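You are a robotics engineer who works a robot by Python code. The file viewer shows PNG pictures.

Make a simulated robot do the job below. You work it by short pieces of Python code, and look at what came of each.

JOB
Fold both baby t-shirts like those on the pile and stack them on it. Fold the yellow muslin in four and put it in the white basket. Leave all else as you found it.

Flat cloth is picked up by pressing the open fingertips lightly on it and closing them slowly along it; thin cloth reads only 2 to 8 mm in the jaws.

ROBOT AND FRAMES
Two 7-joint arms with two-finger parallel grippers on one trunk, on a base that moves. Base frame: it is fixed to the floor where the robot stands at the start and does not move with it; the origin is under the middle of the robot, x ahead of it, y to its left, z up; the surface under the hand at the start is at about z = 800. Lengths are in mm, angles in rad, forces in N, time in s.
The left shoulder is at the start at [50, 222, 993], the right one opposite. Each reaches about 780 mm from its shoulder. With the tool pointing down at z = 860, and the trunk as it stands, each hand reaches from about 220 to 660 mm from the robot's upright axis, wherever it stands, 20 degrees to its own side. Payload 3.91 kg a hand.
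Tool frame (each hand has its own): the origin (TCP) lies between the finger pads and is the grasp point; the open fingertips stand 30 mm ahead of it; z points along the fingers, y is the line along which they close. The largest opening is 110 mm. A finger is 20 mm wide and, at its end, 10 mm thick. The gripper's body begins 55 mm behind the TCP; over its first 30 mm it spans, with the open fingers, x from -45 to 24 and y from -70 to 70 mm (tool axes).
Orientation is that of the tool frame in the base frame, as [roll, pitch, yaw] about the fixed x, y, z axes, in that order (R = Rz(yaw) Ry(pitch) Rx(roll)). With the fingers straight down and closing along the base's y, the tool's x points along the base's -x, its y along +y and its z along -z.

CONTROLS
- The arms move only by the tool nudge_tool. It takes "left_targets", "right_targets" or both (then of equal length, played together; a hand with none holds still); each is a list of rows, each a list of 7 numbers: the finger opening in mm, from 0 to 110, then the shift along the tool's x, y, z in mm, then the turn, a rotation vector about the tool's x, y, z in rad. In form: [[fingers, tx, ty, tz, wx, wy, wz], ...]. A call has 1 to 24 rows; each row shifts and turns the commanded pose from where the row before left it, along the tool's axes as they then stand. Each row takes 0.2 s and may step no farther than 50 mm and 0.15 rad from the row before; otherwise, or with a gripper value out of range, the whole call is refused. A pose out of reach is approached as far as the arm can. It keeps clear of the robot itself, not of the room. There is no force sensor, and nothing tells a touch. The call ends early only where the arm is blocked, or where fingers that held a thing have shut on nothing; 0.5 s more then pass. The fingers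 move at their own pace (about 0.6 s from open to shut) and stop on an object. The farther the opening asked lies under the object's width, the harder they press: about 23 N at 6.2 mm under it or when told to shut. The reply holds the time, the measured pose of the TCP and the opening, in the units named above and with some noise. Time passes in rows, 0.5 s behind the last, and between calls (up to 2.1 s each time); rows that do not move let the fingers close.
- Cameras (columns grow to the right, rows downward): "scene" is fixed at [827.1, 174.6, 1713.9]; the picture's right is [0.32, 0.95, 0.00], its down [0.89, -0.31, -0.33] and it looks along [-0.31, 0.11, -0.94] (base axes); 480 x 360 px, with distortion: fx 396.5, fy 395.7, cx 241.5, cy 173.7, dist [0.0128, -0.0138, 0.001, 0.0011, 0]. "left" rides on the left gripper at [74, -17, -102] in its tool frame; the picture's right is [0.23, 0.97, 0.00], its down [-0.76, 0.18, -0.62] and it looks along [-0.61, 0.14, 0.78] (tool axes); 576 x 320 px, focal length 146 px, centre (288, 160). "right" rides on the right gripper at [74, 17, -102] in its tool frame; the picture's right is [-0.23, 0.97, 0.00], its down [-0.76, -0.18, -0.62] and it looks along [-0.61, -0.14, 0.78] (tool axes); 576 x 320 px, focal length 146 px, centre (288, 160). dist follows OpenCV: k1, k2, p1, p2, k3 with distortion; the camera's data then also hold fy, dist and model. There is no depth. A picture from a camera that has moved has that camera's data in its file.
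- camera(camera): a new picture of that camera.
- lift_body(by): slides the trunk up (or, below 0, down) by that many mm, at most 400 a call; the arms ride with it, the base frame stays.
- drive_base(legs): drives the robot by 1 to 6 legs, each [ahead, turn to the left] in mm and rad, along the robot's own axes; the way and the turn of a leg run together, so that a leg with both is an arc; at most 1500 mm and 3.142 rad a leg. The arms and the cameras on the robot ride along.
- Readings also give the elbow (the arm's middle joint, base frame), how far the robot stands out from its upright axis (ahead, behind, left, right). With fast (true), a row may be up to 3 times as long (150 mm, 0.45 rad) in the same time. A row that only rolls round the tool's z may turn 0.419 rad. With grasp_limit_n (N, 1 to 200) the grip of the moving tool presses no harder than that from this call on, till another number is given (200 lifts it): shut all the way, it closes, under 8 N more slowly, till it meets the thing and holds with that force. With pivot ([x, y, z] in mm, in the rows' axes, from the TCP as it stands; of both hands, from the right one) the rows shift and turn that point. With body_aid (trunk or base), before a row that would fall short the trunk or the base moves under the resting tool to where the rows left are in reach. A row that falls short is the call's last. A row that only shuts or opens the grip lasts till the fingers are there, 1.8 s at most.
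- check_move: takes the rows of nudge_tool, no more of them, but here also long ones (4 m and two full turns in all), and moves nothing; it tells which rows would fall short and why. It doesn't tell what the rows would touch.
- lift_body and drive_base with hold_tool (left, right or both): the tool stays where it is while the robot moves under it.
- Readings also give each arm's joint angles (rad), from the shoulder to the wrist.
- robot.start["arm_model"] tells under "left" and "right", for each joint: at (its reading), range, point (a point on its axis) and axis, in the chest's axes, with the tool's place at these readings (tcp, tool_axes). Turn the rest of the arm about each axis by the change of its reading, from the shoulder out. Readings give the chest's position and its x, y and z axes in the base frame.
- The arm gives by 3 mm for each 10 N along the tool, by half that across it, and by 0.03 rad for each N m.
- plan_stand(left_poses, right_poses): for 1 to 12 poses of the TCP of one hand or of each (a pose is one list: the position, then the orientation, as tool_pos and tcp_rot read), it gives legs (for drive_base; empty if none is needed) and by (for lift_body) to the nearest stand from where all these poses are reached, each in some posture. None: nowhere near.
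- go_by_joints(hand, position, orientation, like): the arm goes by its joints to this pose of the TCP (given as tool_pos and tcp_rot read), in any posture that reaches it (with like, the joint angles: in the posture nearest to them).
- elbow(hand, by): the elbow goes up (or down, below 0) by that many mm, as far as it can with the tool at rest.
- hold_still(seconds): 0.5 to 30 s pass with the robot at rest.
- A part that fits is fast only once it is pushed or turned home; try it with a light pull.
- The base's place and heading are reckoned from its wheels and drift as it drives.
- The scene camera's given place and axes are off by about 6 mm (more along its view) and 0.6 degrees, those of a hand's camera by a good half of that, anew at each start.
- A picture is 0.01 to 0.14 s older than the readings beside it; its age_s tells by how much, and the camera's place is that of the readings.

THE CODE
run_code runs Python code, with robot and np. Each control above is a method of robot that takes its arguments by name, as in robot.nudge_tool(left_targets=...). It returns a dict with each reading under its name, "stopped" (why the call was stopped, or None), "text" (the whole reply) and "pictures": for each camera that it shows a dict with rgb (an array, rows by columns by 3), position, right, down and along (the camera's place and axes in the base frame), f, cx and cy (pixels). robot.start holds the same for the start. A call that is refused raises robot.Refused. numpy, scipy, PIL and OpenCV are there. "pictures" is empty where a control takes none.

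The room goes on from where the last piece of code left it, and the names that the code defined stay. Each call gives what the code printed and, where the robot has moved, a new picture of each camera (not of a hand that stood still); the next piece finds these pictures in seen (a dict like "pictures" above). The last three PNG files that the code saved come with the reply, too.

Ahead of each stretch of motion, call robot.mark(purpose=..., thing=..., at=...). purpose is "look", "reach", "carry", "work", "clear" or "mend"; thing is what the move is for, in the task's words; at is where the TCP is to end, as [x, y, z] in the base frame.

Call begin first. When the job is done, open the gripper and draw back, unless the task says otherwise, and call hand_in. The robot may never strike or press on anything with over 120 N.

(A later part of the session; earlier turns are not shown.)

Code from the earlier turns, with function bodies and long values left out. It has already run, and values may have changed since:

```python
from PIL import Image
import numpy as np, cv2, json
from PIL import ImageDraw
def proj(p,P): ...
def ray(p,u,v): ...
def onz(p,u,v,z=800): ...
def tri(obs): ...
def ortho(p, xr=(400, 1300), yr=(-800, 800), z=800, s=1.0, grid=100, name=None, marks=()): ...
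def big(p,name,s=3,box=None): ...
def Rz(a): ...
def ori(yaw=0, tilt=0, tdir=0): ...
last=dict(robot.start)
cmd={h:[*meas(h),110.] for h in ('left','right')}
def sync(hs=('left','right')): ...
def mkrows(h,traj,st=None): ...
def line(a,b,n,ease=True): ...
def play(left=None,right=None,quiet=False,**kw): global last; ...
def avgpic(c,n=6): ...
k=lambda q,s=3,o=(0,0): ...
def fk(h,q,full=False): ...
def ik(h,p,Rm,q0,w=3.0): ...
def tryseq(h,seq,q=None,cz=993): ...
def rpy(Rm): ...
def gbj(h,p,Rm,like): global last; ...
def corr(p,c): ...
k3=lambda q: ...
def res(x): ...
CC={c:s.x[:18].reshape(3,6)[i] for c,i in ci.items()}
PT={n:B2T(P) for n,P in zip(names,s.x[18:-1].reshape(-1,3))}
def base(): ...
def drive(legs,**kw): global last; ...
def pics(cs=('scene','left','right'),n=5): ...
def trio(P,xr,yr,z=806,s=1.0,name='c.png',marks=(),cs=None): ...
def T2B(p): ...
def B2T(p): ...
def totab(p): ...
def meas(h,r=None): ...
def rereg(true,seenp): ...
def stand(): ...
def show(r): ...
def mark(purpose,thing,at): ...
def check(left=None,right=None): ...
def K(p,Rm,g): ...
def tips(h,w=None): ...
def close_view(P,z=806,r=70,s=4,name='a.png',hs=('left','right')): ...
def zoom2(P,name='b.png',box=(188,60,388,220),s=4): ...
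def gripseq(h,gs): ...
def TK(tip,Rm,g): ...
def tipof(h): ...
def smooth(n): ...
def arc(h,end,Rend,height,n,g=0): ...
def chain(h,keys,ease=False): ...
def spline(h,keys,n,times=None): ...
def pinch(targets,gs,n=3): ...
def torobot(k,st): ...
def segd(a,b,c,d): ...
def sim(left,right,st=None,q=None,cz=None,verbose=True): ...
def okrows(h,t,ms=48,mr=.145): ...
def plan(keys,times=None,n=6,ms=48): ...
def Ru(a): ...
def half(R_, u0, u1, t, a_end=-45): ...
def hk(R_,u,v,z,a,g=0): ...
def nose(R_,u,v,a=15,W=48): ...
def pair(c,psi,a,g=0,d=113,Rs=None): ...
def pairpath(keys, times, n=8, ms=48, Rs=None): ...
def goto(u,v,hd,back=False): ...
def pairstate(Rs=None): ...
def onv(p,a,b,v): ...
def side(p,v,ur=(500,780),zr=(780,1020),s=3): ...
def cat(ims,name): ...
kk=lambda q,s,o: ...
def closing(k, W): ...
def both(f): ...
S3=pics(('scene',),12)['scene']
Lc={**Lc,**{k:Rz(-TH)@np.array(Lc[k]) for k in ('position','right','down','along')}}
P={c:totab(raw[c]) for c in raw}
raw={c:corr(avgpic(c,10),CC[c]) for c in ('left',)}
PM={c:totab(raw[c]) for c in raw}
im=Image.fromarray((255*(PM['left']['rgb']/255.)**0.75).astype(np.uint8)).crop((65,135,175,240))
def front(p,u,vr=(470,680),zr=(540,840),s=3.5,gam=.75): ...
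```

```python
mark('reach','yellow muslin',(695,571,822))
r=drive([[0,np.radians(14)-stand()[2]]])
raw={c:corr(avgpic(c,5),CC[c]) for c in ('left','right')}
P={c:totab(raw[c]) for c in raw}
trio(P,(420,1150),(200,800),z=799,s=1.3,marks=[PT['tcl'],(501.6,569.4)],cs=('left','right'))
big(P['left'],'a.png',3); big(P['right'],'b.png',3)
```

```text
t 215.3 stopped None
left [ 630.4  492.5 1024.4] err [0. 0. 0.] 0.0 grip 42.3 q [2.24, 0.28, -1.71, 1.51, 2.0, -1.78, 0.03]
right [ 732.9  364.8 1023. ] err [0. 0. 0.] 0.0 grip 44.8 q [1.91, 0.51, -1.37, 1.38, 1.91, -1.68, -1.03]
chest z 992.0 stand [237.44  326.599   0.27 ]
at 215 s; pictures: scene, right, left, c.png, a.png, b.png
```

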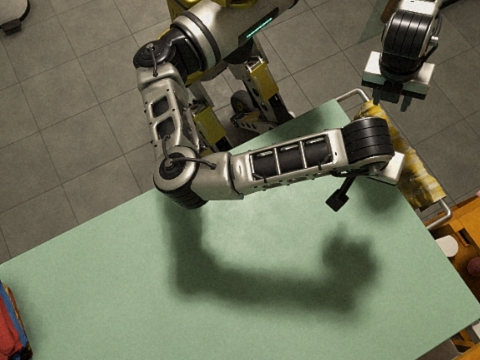

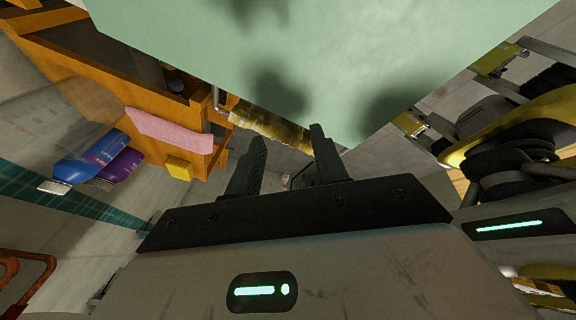

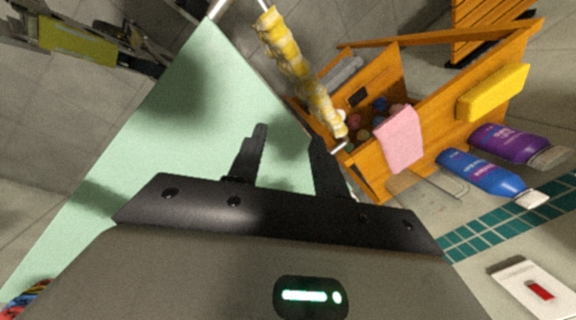

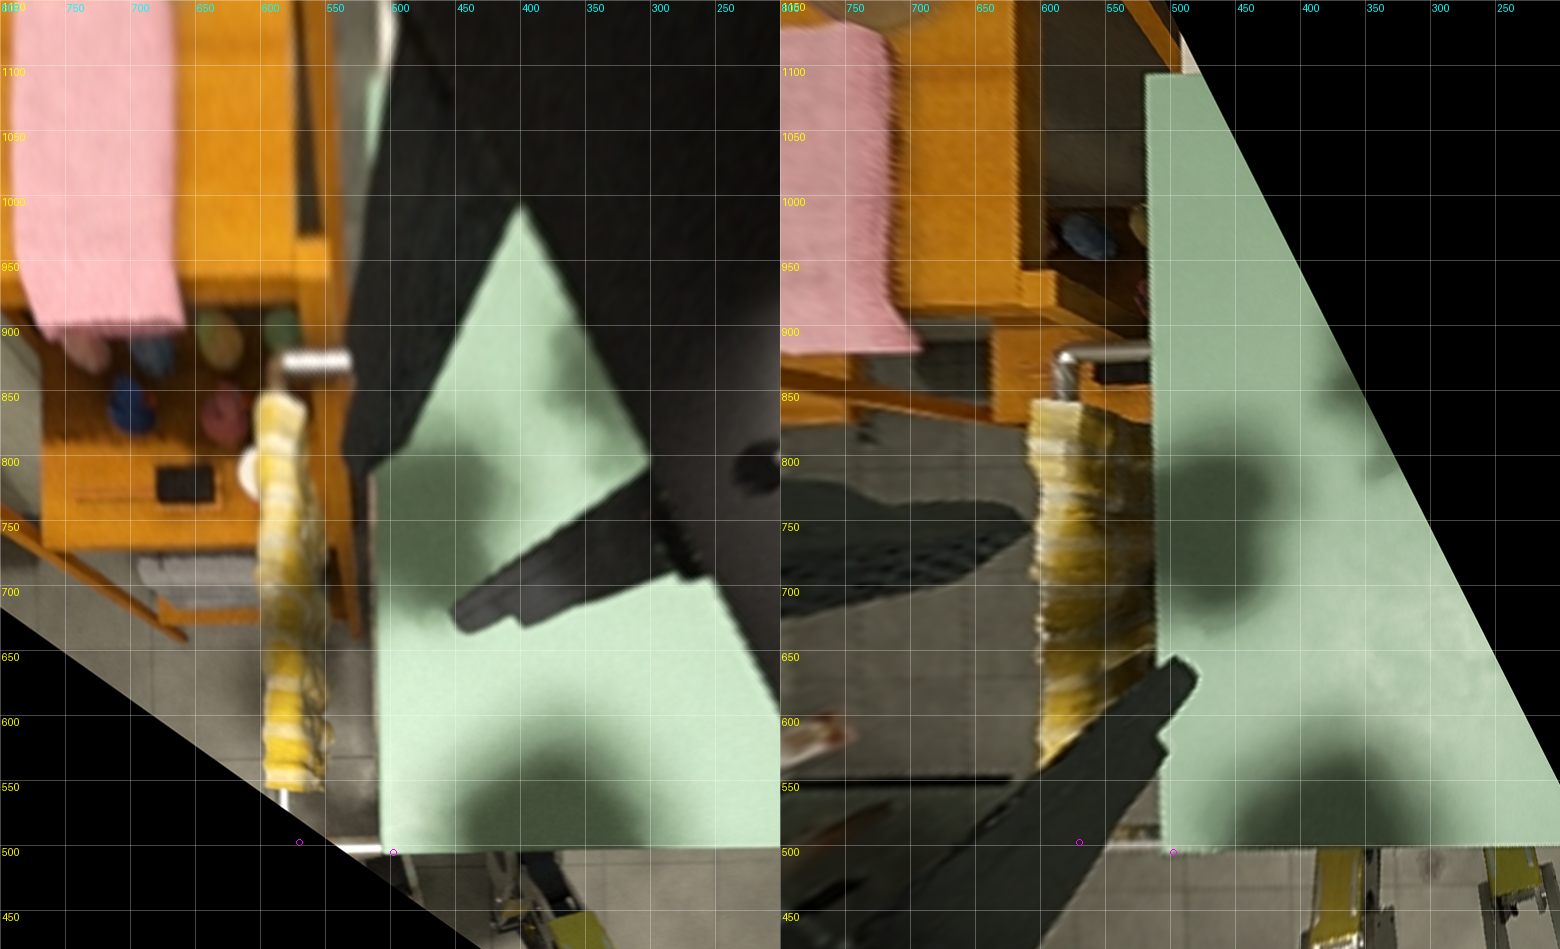

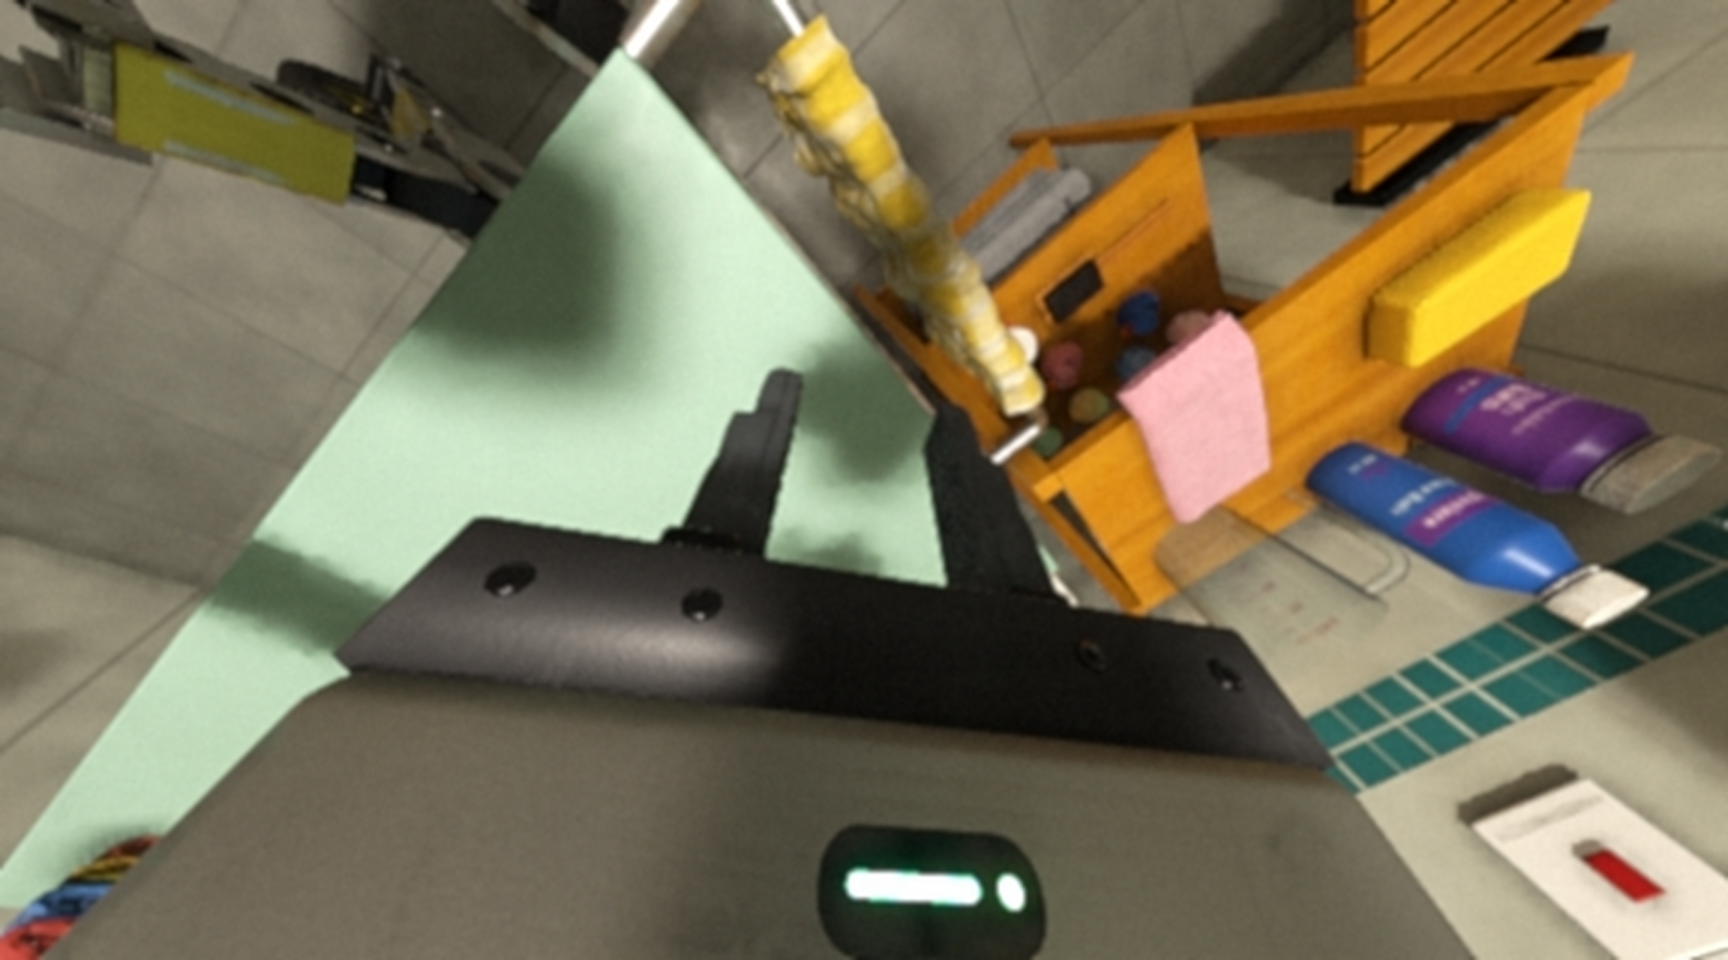

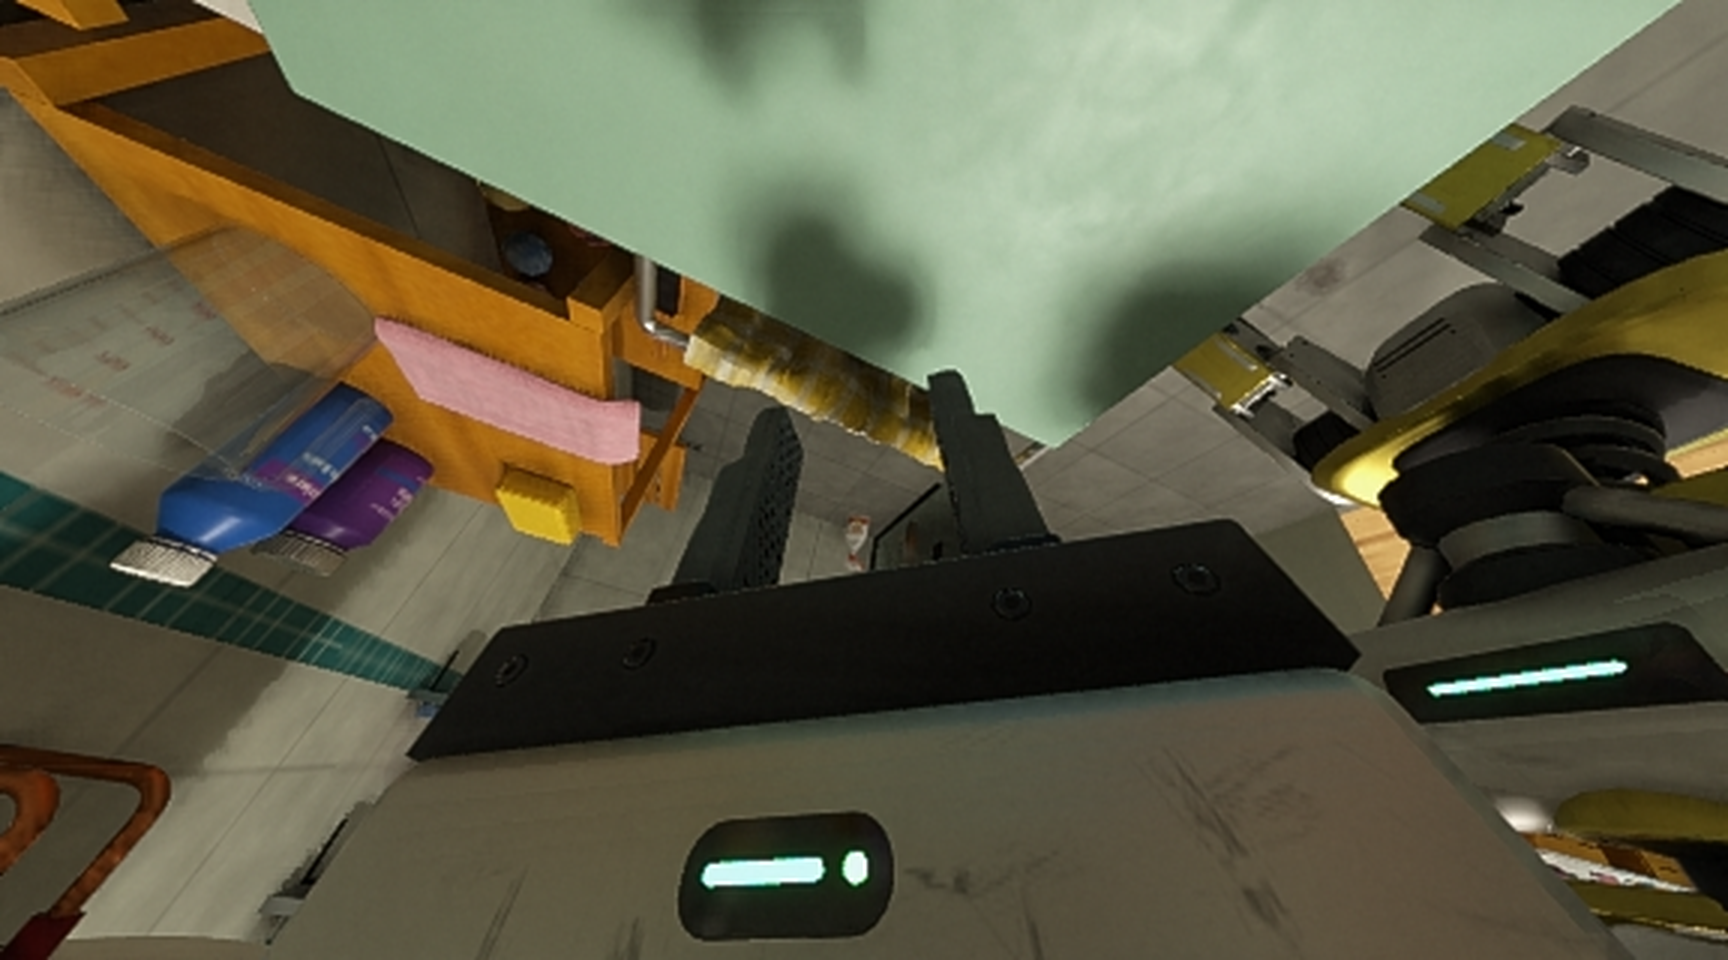

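```python
rereg([(495,497.4),(1094,497.4),(495,250)],[(493.5,507),(1094,519),(498.5,259.7)])
P={c:totab(raw[c]) for c in raw}; print(stand())
print('shelf corner',tri([(P['left'],*k3((1040,490))),(P['right'],*k3((570,320)))]),'pink',tri([(P['left'],*k3((1180,520))),(P['right'],*k3((378,322)))]))
print('rail far corner',tri([(P['left'],*k3((1038,425))),(P['right'],*k3((647,325)))]),'cloth far top',tri([(P['left'],*k3((1025,408))),(P['right'],*k3((688,350)))]))
ML=ori(-180,14,0); MR=ori(0,8,0)
kl=[TK((720,570,960),ori(-115,10,0),46),TK((800,580,905),ori(-155,14,0),50),TK((826,571,850),ML,50)]
kr=[TK((620,380,965),ori(62,8,0),46),TK((565,470,910),ori(25,8,0),50),TK((563,571,850),MR,50)]
tj=plan({'left':kl,'right':kr},[0,.36,.7,1],14)
print(len(tj['left'])); sim(tj['left'][1::2],tj['right'][1::2]); check(**tj)
check(kl+[TK((826,571,788),ML,50),TK((815,560,960),ML,0)],kr+[TK((563,571,788),MR,50),TK((552,560,960),MR,0)])
```

```text
TO [np.float64(0.13793433702292263), array([32.72160294, 12.24790198,  0.        ])] res [[0.6, 0.2], [-1.0, -0.3], [0.4, 0.1]]
[234.87169249 321.91536852   0.25006566]
shelf corner (array([906.8, 532.5, 845.7]), array([8.6, 8.6])) pink (array([1064.2,  627.5,  849.6]), array([1.6, 1.6]))
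rail far corner (array([880.7, 568.7, 792.3]), array([1.3, 1.3])) cloth far top (array([840.9, 564.2, 805.6]), array([0.6, 0.6]))
29
0  l e0.0/0.000 q[2.24, 0.31, -1.74, 1.51, 1.98, -1.74, -0.11] r e0.0/0.000 q[1.93, 0.54, -1.38, 1.46, 1.91, -1.67, -0.86] d 169
1  l e0.0/0.000 q[2.21, 0.35, -1.73, 1.51, 1.94, -1.72, -0.29] r e0.0/0.000 q[1.96, 0.54, -1.4, 1.56, 1.9, -1.66, -0.63] d 170
2  l e0.0/0.000 q[2.17, 0.4, -1.72, 1.49, 1.9, -1.7, -0.54] r e0.0/0.000 q[2.0, 0.53, -1.44, 1.64, 1.9, -1.66, -0.35] d 176
3  l e0.0/0.000 q[2.13, 0.44, -1.71, 1.45, 1.87, -1.67, -0.83] r e0.0/0.000 q[2.04, 0.49, -1.48, 1.71, 1.91, -1.66, -0.03] d 188
4  l e0.0/0.000 q[2.07, 0.46, -1.69, 1.37, 1.85, -1.64, -1.15] r e0.0/0.000 q[2.09, 0.42, -1.53, 1.74, 1.94, -1.68, 0.31] d 203
5  l e0.0/0.000 q[2.02, 0.44, -1.68, 1.28, 1.83, -1.62, -1.46] r e0.0/0.000 q[2.13, 0.35, -1.57, 1.75, 1.98, -1.68, 0.62] d 212
6  l e0.0/0.000 q[1.97, 0.39, -1.68, 1.19, 1.79, -1.59, -1.7] r e0.0/0.000 q[2.14, 0.29, -1.59, 1.77, 1.99, -1.62, 0.86] d 216
7  l e0.0/0.000 q[1.93, 0.35, -1.69, 1.09, 1.76, -1.54, -1.94] r e0.0/0.000 q[2.14, 0.19, -1.62, 1.75, 2.0, -1.56, 1.1] d 207
8  l e0.0/0.000 q[1.89, 0.31, -1.69, 1.01, 1.73, -1.5, -2.17] r e0.0/0.000 q[2.14, 0.09, -1.66, 1.7, 1.99, -1.51, 1.3] d 188
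9  l e0.0/0.000 q[1.85, 0.28, -1.69, 0.96, 1.72, -1.47, -2.34] r e0.0/0.000 q[2.12, 0.0, -1.69, 1.62, 1.98, -1.47, 1.44] d 165
10  l e0.0/0.000 q[1.82, 0.25, -1.7, 0.91, 1.7, -1.45, -2.48] r e0.0/0.000 q[2.1, -0.08, -1.72, 1.53, 1.98, -1.45, 1.54] d 140
11  l e0.0/0.000 q[1.8, 0.23, -1.7, 0.88, 1.7, -1.43, -2.58] r e0.0/0.000 q[2.07, -0.16, -1.74, 1.44, 1.96, -1.44, 1.62] d 116
12  l e0.0/0.000 q[1.78, 0.22, -1.7, 0.86, 1.69, -1.41, -2.67] r e0.0/0.000 q[2.02, -0.22, -1.74, 1.36, 1.93, -1.45, 1.69] d 96
13  l e0.0/0.000 q[1.77, 0.21, -1.7, 0.86, 1.68, -1.4, -2.73] r e0.0/0.000 q[1.97, -0.27, -1.72, 1.28, 1.88, -1.47, 1.74] d 81
check: every row is in reach
check: left hand would fall short: row 5 (row 5: the arm would meet the other arm; short by 42.0 mm and 0.0 rad; another posture of the arm reaches the last pose; with body_aid the robot looks for a place from which the rows are in reach)
right hand would fall short: row 5 (row 5: the arm would meet the other arm; short by 62.0 mm and 0.0 rad; the last pose is in reach with the trunk moved by 100.0 mm; with body_aid the robot looks for a place from which the rows are in reach)
at 215 s; pictures: scene
```

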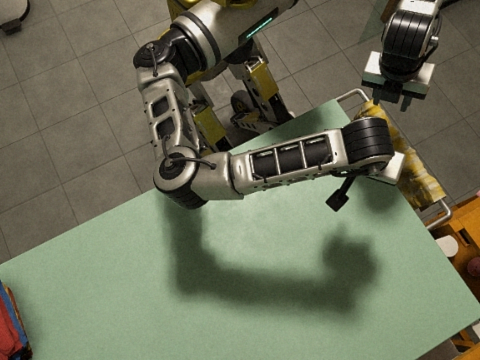

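```python
ML=ori(-180,16,0); MR=Ru(18)@ori(0,8,0)
kl=[TK((720,570,960),ori(-115,10,0),46),TK((800,580,905),ori(-155,15,0),50),TK((826,570,840),ML,50)]
kr=[TK((620,385,965),ori(62,8,0),46),TK((565,475,905),Ru(10)@ori(25,8,0),50),TK((563,556,836),MR,50)]
tj=plan({'left':kl,'right':kr},[0,.36,.7,1],14)
sim(kl+[TK((826,570,788),ML,50),TK((815,560,975),ML,0)],kr+[TK((563,571,788),MR,50),TK((552,560,975),MR,0)])
a=check(**tj)
b=check(kl+[TK((826,570,788),ML,50),TK((815,560,975),ML,0)],kr+[TK((563,571,788),MR,50),TK((552,560,975),MR,0)])
if a and b:
    r=play(**tj)
    P=pics(); zoom2(P,box=(188,40,388,220))
    cat([front(P['right'],546,vr=(500,640),zr=(620,880),s=4),front(P['left'],841,vr=(500,640),zr=(620,880),s=4)],'a.png')
    close_view(P,z=797,name='c.png')
```

```text
0  l e0.1/0.000 q[2.03, 0.45, -1.67, 1.3, 1.84, -1.63, -1.4] r e0.1/0.000 q[2.16, 0.35, -1.61, 1.72, 2.0, -1.65, 0.54] d 205
1  l e0.1/0.000 q[1.88, 0.31, -1.7, 1.02, 1.72, -1.46, -2.25] r e0.0/0.000 q[2.13, 0.16, -1.68, 1.8, 1.92, -1.31, 1.44] d 202
2  l e0.0/0.000 q[1.75, 0.24, -1.72, 0.94, 1.66, -1.34, -2.7] r e0.0/0.000 q[2.0, -0.04, -1.8, 1.68, 1.73, -1.05, 1.98] d 150
3  l e0.0/0.000 q[1.67, 0.25, -1.76, 0.96, 1.62, -1.24, -2.67] r e0.0/0.000 q[1.92, -0.11, -1.88, 1.63, 1.65, -0.98, 2.02] d 144
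4  l e0.1/0.000 q[1.96, 0.15, -1.63, 0.74, 1.74, -1.59, -2.79] r e0.0/0.000 q[2.17, -0.03, -1.56, 1.49, 1.96, -1.34, 1.83] d 105
check: every row is in reach
check: every row is in reach
t 221.9 stopped None
left [817.5 570.6 868.8] err [-0.2  0.6 -0. ] 0.004 grip 48.3 q [1.72, 0.24, -1.66, 0.92, 1.6, -1.37, -2.71]
right [558.6 547.6 864.4] err [-0.2  0.8  0.1] 0.004 grip 50.8 q [1.97, -0.04, -1.77, 1.66, 1.7, -1.09, 1.98]
chest z 992.0 stand [234.872 321.915   0.252]
at 222 s; pictures: scene, right, left, b.png, a.png, c.png
```

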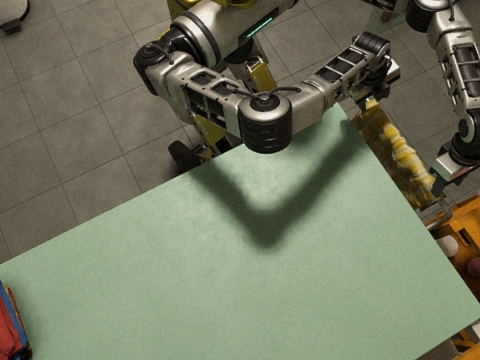

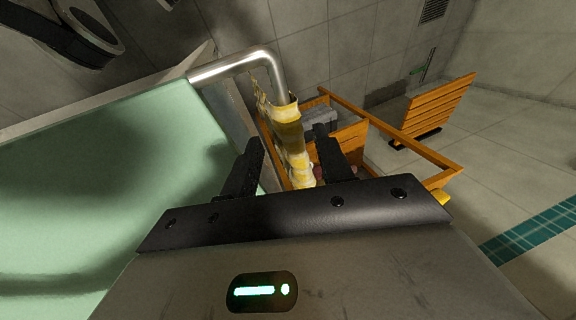

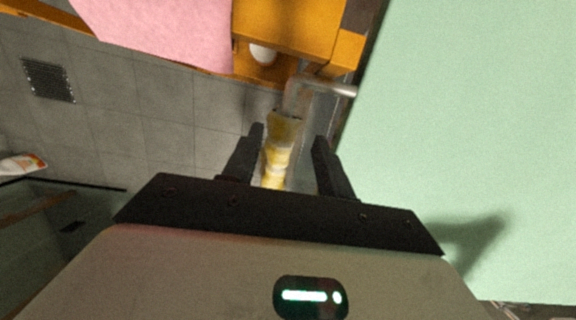

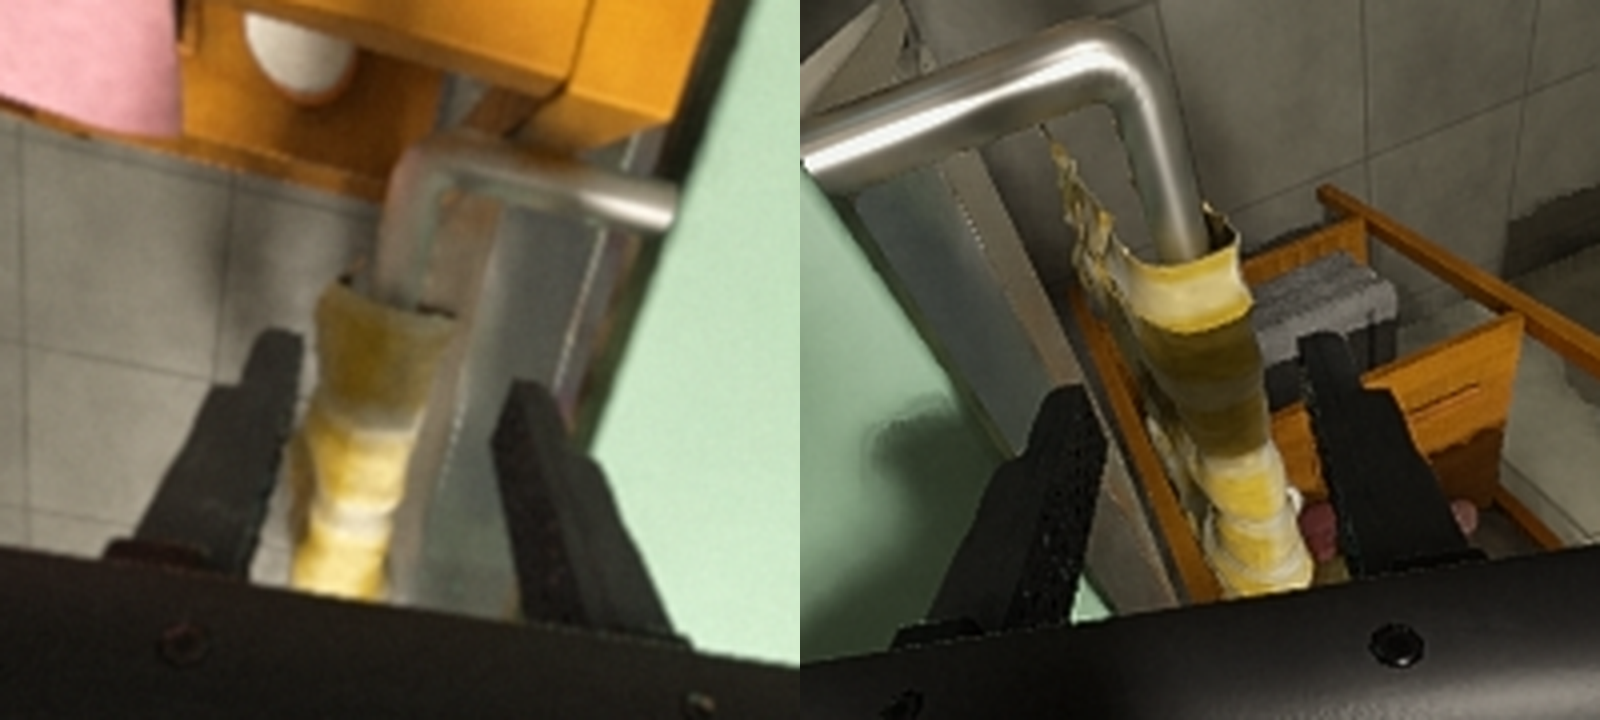

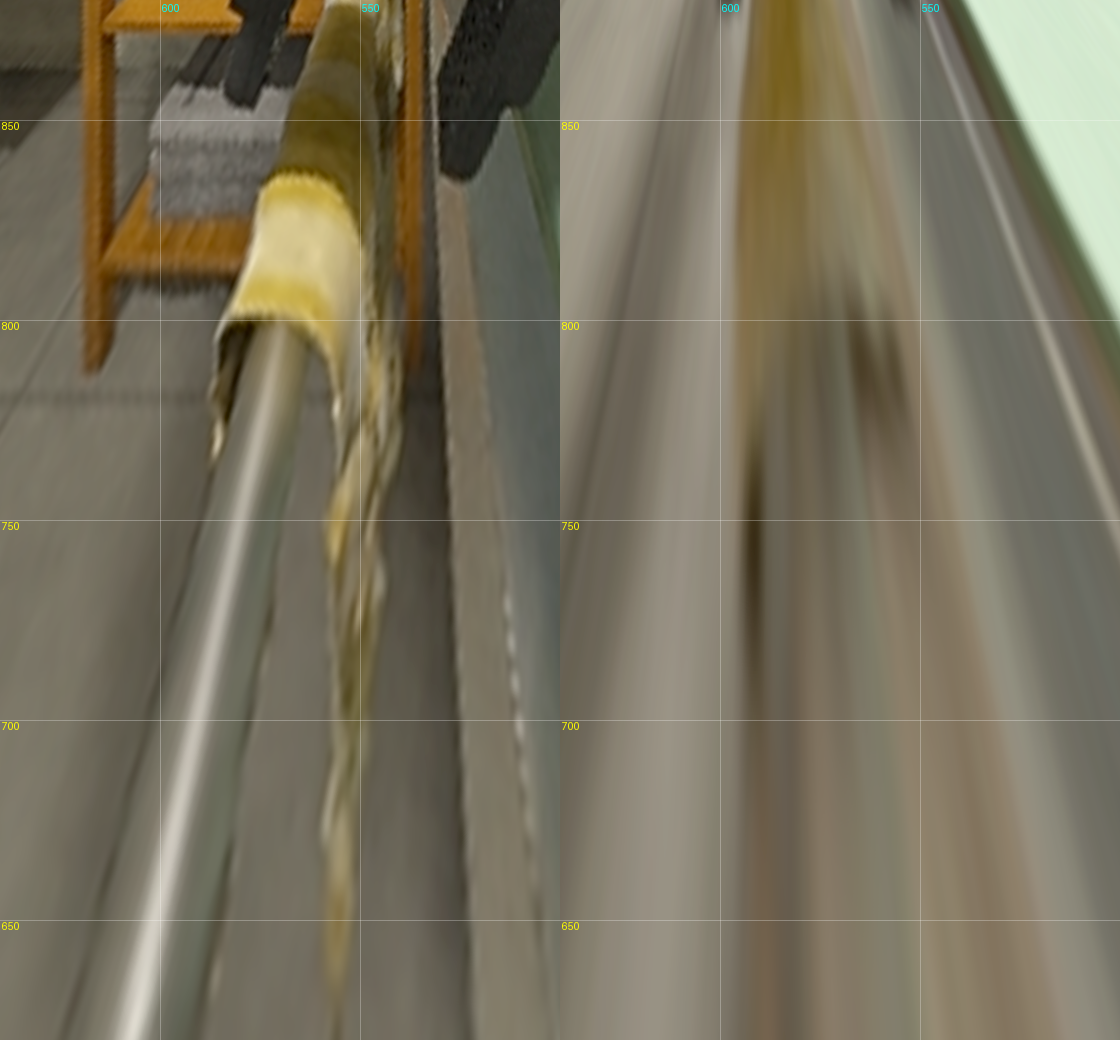

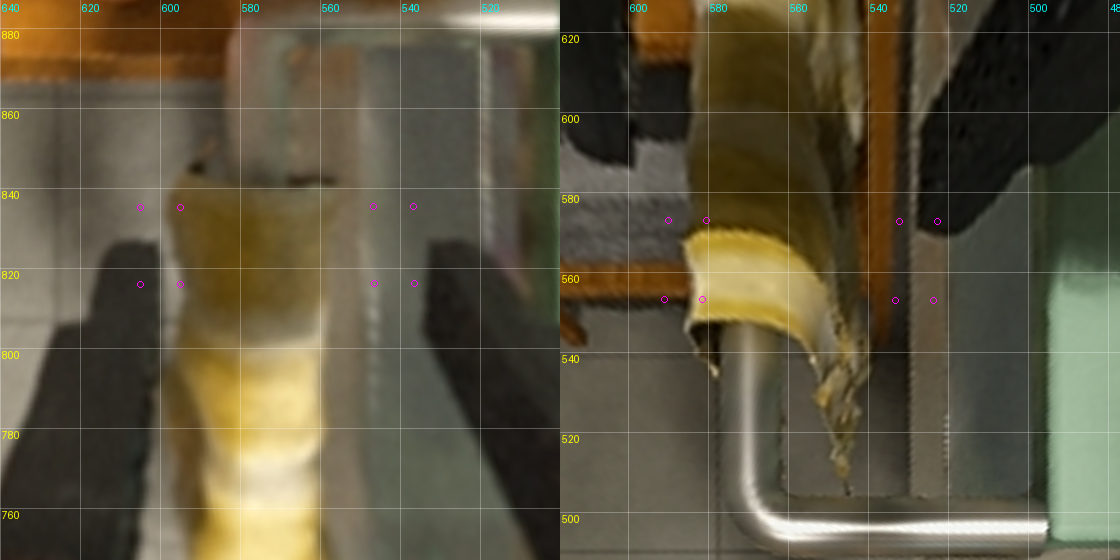

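```python
import inspect
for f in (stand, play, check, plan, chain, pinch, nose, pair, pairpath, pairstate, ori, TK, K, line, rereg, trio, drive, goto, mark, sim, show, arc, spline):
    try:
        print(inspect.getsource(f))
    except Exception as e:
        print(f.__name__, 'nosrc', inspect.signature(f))
print(stand()); show()
P=pics(('scene','left','right'),3)
cat([P['left']['rgb'],P['right']['rgb']],'a.png')
```

```text
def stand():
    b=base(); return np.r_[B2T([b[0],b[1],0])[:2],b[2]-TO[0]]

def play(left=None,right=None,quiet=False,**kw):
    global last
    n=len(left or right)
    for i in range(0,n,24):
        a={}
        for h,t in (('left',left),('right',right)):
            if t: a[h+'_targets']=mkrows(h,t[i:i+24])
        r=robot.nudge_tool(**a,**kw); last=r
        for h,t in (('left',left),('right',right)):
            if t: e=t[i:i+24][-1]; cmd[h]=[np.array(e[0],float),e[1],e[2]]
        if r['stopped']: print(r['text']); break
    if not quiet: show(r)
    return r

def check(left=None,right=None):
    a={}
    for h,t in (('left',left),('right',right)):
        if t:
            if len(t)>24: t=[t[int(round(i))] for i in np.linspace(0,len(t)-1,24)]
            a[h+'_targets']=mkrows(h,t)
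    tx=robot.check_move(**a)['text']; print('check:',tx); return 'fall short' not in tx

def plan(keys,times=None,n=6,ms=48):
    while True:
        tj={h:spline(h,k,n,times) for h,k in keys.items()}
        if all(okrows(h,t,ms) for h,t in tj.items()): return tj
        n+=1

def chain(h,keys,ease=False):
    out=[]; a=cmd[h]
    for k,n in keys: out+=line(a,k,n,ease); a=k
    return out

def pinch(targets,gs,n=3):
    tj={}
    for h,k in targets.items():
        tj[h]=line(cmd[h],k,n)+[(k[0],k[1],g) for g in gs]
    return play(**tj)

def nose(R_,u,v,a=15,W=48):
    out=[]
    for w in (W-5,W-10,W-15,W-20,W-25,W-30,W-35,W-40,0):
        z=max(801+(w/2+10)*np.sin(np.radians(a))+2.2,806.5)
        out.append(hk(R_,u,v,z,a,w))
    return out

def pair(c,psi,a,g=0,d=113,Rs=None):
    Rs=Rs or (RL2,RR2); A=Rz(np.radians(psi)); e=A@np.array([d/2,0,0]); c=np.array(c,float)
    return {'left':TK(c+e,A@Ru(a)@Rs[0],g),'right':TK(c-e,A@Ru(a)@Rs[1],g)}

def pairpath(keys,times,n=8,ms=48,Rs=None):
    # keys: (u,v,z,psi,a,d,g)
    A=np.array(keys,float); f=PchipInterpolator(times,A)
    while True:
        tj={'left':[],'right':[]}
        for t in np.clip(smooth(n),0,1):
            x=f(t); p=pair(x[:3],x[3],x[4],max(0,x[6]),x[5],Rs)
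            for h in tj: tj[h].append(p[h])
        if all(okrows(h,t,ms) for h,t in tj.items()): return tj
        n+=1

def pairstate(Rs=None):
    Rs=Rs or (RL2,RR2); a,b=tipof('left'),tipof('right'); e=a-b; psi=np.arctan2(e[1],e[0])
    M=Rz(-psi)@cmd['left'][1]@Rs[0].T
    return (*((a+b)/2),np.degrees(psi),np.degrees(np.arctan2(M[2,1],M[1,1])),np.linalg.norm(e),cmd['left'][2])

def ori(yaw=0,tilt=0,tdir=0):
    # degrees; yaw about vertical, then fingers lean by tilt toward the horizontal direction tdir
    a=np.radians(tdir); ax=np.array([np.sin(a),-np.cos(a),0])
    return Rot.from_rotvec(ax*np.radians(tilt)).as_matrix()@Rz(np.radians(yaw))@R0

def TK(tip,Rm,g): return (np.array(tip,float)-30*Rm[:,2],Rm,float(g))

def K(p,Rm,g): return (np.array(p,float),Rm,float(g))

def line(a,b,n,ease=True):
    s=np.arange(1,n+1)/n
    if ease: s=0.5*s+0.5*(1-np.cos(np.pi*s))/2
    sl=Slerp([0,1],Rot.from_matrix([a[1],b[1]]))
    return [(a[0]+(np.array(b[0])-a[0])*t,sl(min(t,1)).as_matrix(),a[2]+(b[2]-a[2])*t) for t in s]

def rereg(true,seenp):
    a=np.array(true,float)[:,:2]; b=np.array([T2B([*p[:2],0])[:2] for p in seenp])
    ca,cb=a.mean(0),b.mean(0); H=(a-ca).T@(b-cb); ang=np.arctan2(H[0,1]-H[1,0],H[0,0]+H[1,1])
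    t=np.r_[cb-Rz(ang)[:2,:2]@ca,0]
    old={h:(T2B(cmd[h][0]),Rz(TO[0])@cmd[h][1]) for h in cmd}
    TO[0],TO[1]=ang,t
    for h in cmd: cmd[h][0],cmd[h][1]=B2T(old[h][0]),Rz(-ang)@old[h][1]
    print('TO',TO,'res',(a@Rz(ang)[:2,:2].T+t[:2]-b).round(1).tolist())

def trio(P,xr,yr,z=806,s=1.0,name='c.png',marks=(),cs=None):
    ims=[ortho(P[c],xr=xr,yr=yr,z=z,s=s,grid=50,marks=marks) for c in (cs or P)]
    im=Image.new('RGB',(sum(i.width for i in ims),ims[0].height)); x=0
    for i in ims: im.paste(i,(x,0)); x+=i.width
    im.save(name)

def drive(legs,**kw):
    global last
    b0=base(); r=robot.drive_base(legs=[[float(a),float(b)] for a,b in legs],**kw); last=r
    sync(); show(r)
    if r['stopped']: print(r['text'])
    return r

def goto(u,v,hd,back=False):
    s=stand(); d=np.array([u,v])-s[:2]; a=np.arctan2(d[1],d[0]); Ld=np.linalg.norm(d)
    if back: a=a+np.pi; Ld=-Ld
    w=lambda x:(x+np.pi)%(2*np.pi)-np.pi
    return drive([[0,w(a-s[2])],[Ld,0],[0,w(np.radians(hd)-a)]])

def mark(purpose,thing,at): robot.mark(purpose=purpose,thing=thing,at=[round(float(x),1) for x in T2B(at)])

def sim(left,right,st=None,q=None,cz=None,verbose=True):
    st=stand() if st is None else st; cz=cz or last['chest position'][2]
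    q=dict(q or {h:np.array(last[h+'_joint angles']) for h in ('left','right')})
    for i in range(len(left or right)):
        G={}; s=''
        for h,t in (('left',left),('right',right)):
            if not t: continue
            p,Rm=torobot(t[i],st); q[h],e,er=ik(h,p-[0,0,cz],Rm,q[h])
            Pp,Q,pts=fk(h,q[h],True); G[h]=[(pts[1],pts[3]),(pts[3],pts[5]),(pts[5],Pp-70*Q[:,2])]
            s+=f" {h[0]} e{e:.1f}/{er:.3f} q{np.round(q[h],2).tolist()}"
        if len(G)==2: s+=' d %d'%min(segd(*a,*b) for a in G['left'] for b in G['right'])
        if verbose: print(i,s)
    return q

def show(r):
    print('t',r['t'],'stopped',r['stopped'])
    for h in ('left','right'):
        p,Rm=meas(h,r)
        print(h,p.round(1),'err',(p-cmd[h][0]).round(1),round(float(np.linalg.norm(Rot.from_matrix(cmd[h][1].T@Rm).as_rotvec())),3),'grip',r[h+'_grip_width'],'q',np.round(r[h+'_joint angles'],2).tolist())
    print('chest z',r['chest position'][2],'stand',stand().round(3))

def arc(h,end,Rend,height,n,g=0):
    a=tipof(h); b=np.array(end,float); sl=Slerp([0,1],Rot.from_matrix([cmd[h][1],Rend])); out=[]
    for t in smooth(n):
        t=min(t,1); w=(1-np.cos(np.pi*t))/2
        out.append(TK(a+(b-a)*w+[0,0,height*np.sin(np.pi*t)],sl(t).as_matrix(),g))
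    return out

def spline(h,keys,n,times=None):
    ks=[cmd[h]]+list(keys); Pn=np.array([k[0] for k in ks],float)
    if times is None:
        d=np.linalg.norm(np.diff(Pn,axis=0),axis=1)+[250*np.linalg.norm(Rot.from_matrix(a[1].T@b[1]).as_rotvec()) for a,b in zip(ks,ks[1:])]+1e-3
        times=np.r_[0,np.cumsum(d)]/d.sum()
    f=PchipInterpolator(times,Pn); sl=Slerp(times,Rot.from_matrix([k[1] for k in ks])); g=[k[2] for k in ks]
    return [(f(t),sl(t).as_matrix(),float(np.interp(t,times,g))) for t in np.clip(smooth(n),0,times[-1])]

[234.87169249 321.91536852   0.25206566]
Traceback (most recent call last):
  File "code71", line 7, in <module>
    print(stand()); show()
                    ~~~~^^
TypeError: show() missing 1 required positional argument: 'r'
at 222 s; pictures: none, as the robot has not moved
```

```python
show(last)
P=pics(('scene','left','right'),3)
big(P['left'],'a.png',2); big(P['right'],'b.png',2); big(P['scene'],'c.png',2)
```

```text
t 221.9 stopped None
left [817.5 570.6 868.8] err [-0.2  0.6 -0. ] 0.004 grip 48.3 q [1.72, 0.24, -1.66, 0.92, 1.6, -1.37, -2.71]
right [558.6 547.6 864.4] err [-0.2  0.8  0.1] 0.004 grip 50.8 q [1.97, -0.04, -1.77, 1.66, 1.7, -1.09, 1.98]
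chest z 992.0 stand [234.872 321.915   0.252]
at 222 s; pictures: a.png, b.png, c.png
```

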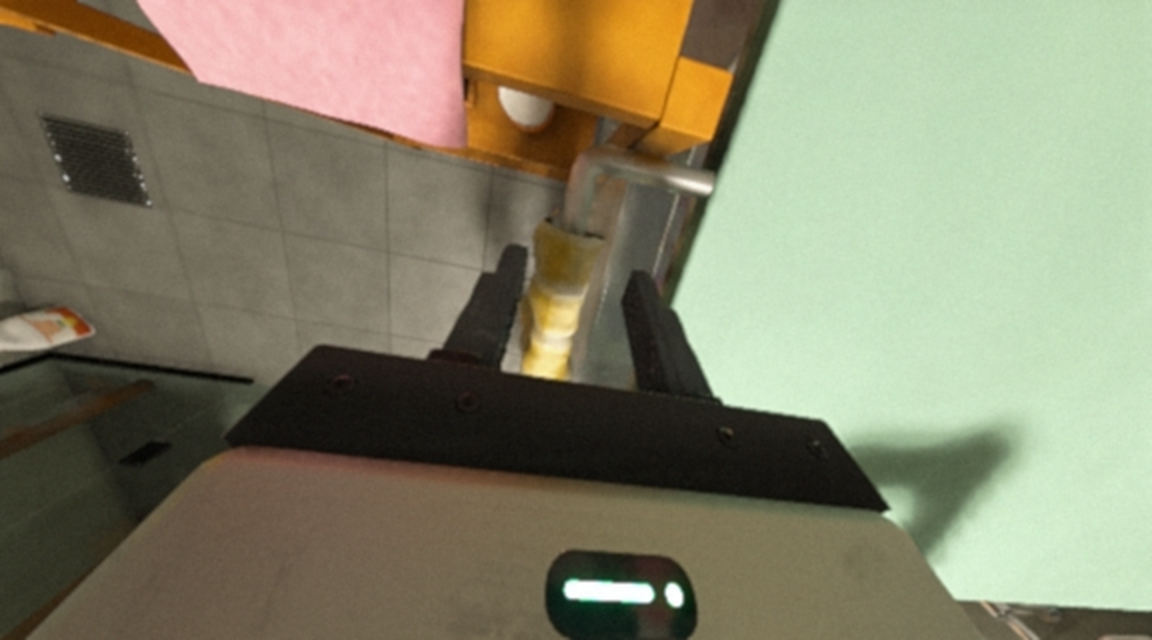

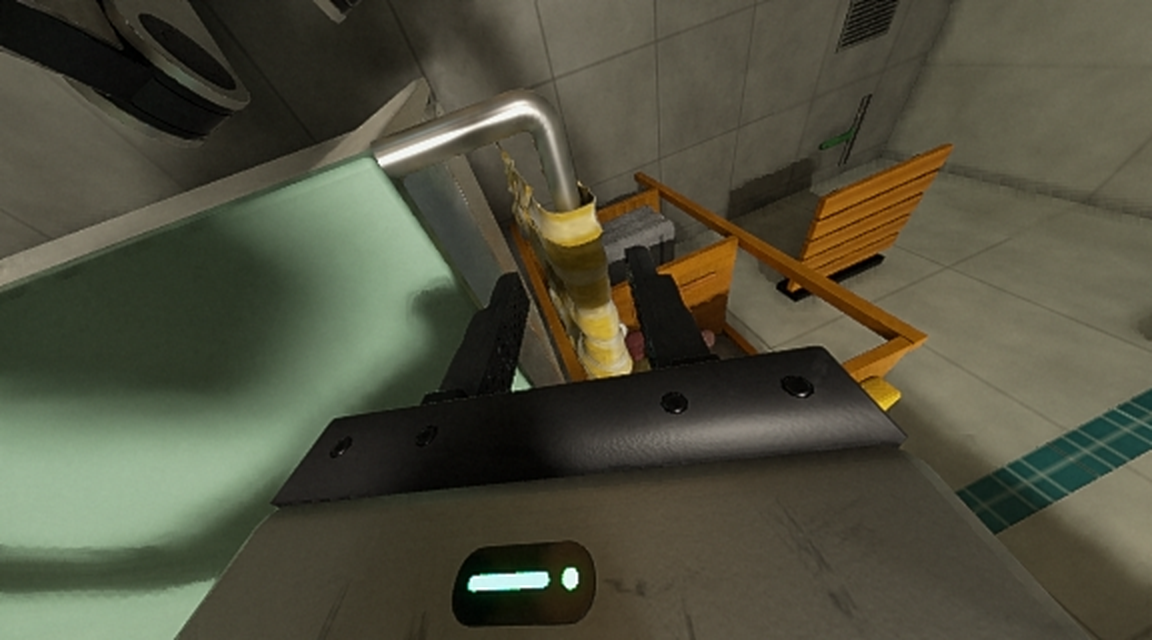

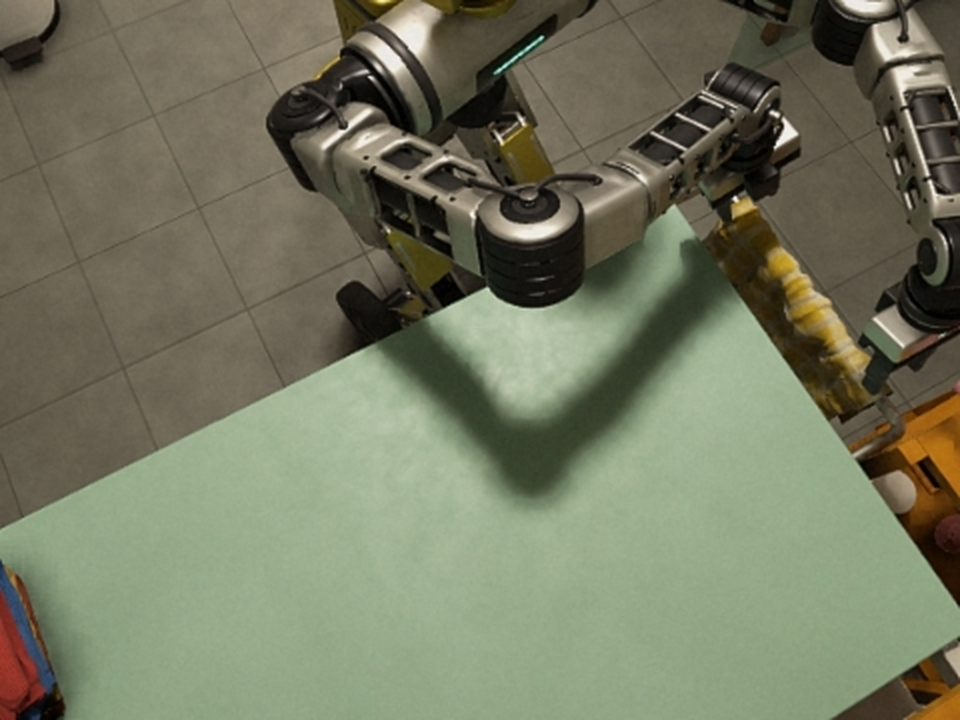

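```python
mark('reach','yellow muslin',(826,574,818))
L=line(cmd['left'],TK((826,574,789),ML,50),4); Rr=line(cmd['right'],TK((563,570,789),MR,50),4)
if check(L,Rr): play(left=L,right=Rr)
P=pics(('scene','left','right'),3)
big(P['left'],'a.png',4,(180,40,420,220)); big(P['right'],'b.png',4,(180,40,420,220))
```

```text
check: every row is in reach
t 223.1 stopped None
left [817.6 573.8 817.7] err [-0.1 -0.2 -0.1] 0.005 grip 48.3 q [1.66, 0.26, -1.73, 0.95, 1.6, -1.26, -2.69]
right [558.6 561.5 817. ] err [-0.2  0.7 -0.3] 0.003 grip 50.8 q [1.9, -0.1, -1.86, 1.62, 1.63, -1.01, 2.01]
chest z 989.7 stand [234.872 321.915   0.252]
at 223 s; pictures: scene, right, left, a.png, b.png
```

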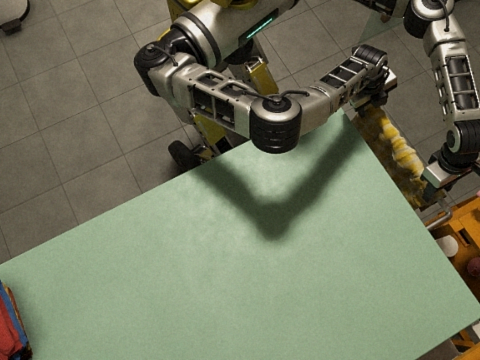

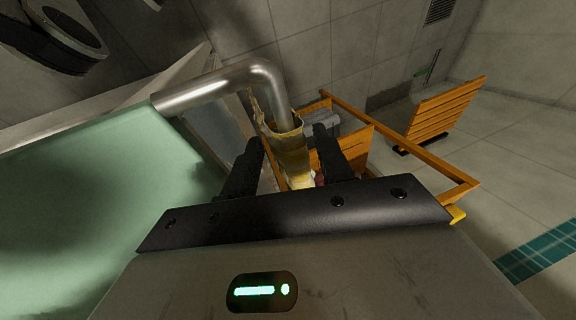

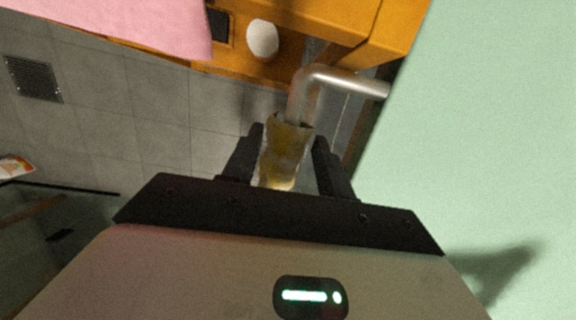

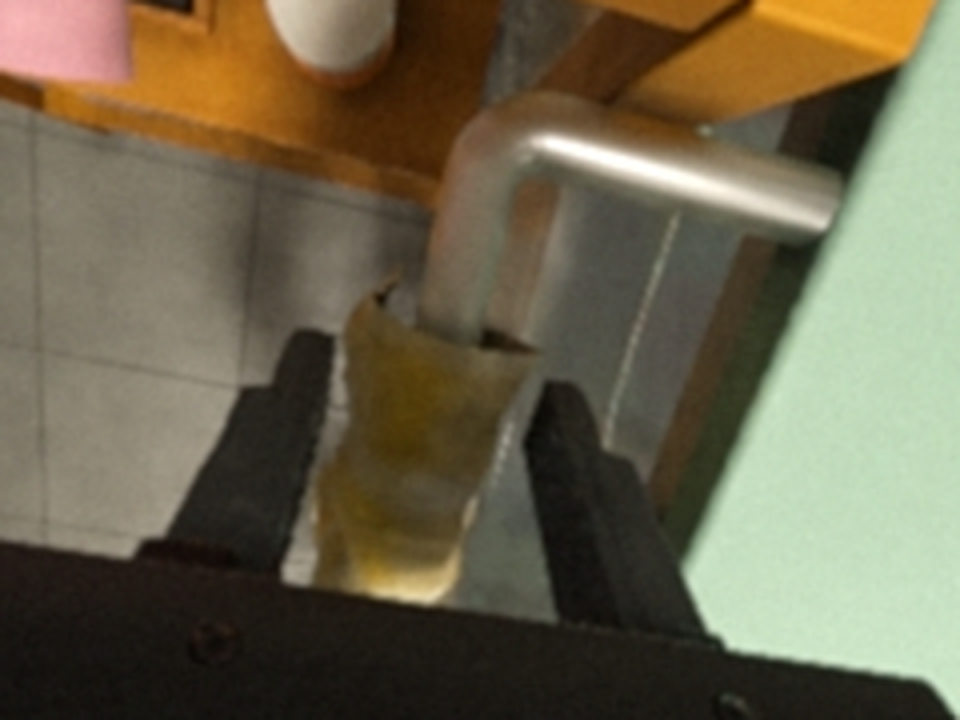

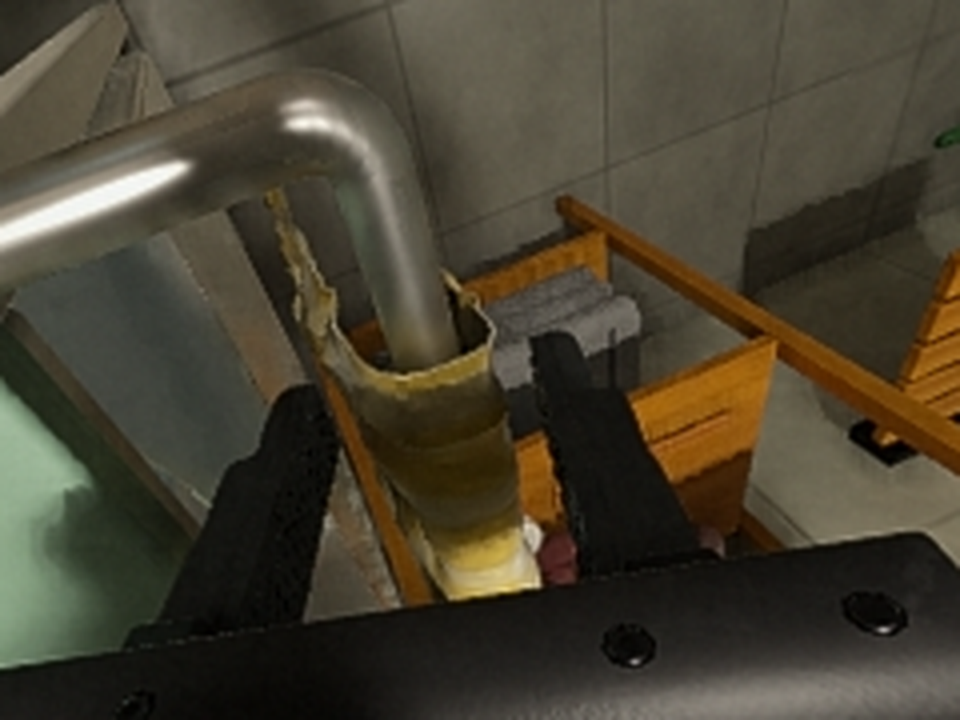

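```python
L=[(cmd['left'][0],cmd['left'][1],0.0)]; Rr=[(cmd['right'][0],cmd['right'][1],0.0)]
r=play(left=L,right=Rr,grasp_limit_n=10)
print(r['text'][:600])
P=pics(('left','right'),3)
big(P['left'],'a.png',4,(180,40,420,220)); big(P['right'],'b.png',4,(180,40,420,220))
```

```text
t 225.3 stopped None
left [817.4 573.7 818.1] err [-0.3 -0.3  0.3] 0.003 grip 18.2 q [1.66, 0.26, -1.73, 0.95, 1.6, -1.26, -2.69]
right [558.4 562.8 817.9] err [-0.5  2.   0.6] 0.008 grip 18.5 q [1.9, -0.1, -1.85, 1.62, 1.62, -1.0, 2.02]
chest z 989.8 stand [234.885 322.014   0.252]
t: 225.3
left_tool_pos: [763.5, 692.9, 818.1]
left_tcp_rot: [3.14, -0.278, 0.141]
left_grip_width: 18.2
left_joint angles: [1.663, 0.258, -1.726, 0.949, 1.6, -1.265, -2.69]
left_elbow: [431.0, 749.0, 1014.0]
right_tool_pos: [508.4, 646.5, 817.9]
right_tcp_rot: [2.817, 0.134, -3.049]
right_grip_width: 18.5
right_joint angles: [1.902, -0.103, -1.854, 1.623, 1.625, -1.004, 2.019]
right_elbow: [591.0, 327.0, 1080.0]
left joints allow a turn about the tool's z of: [0.175, -5.585]
right joints allow a turn about the tool's z of: [1.047, -4.887]
trunk travel left (down, up): [-234.0, 248.0]
robot x,
at 226 s; pictures: scene, right, left, a.png, b.png
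```

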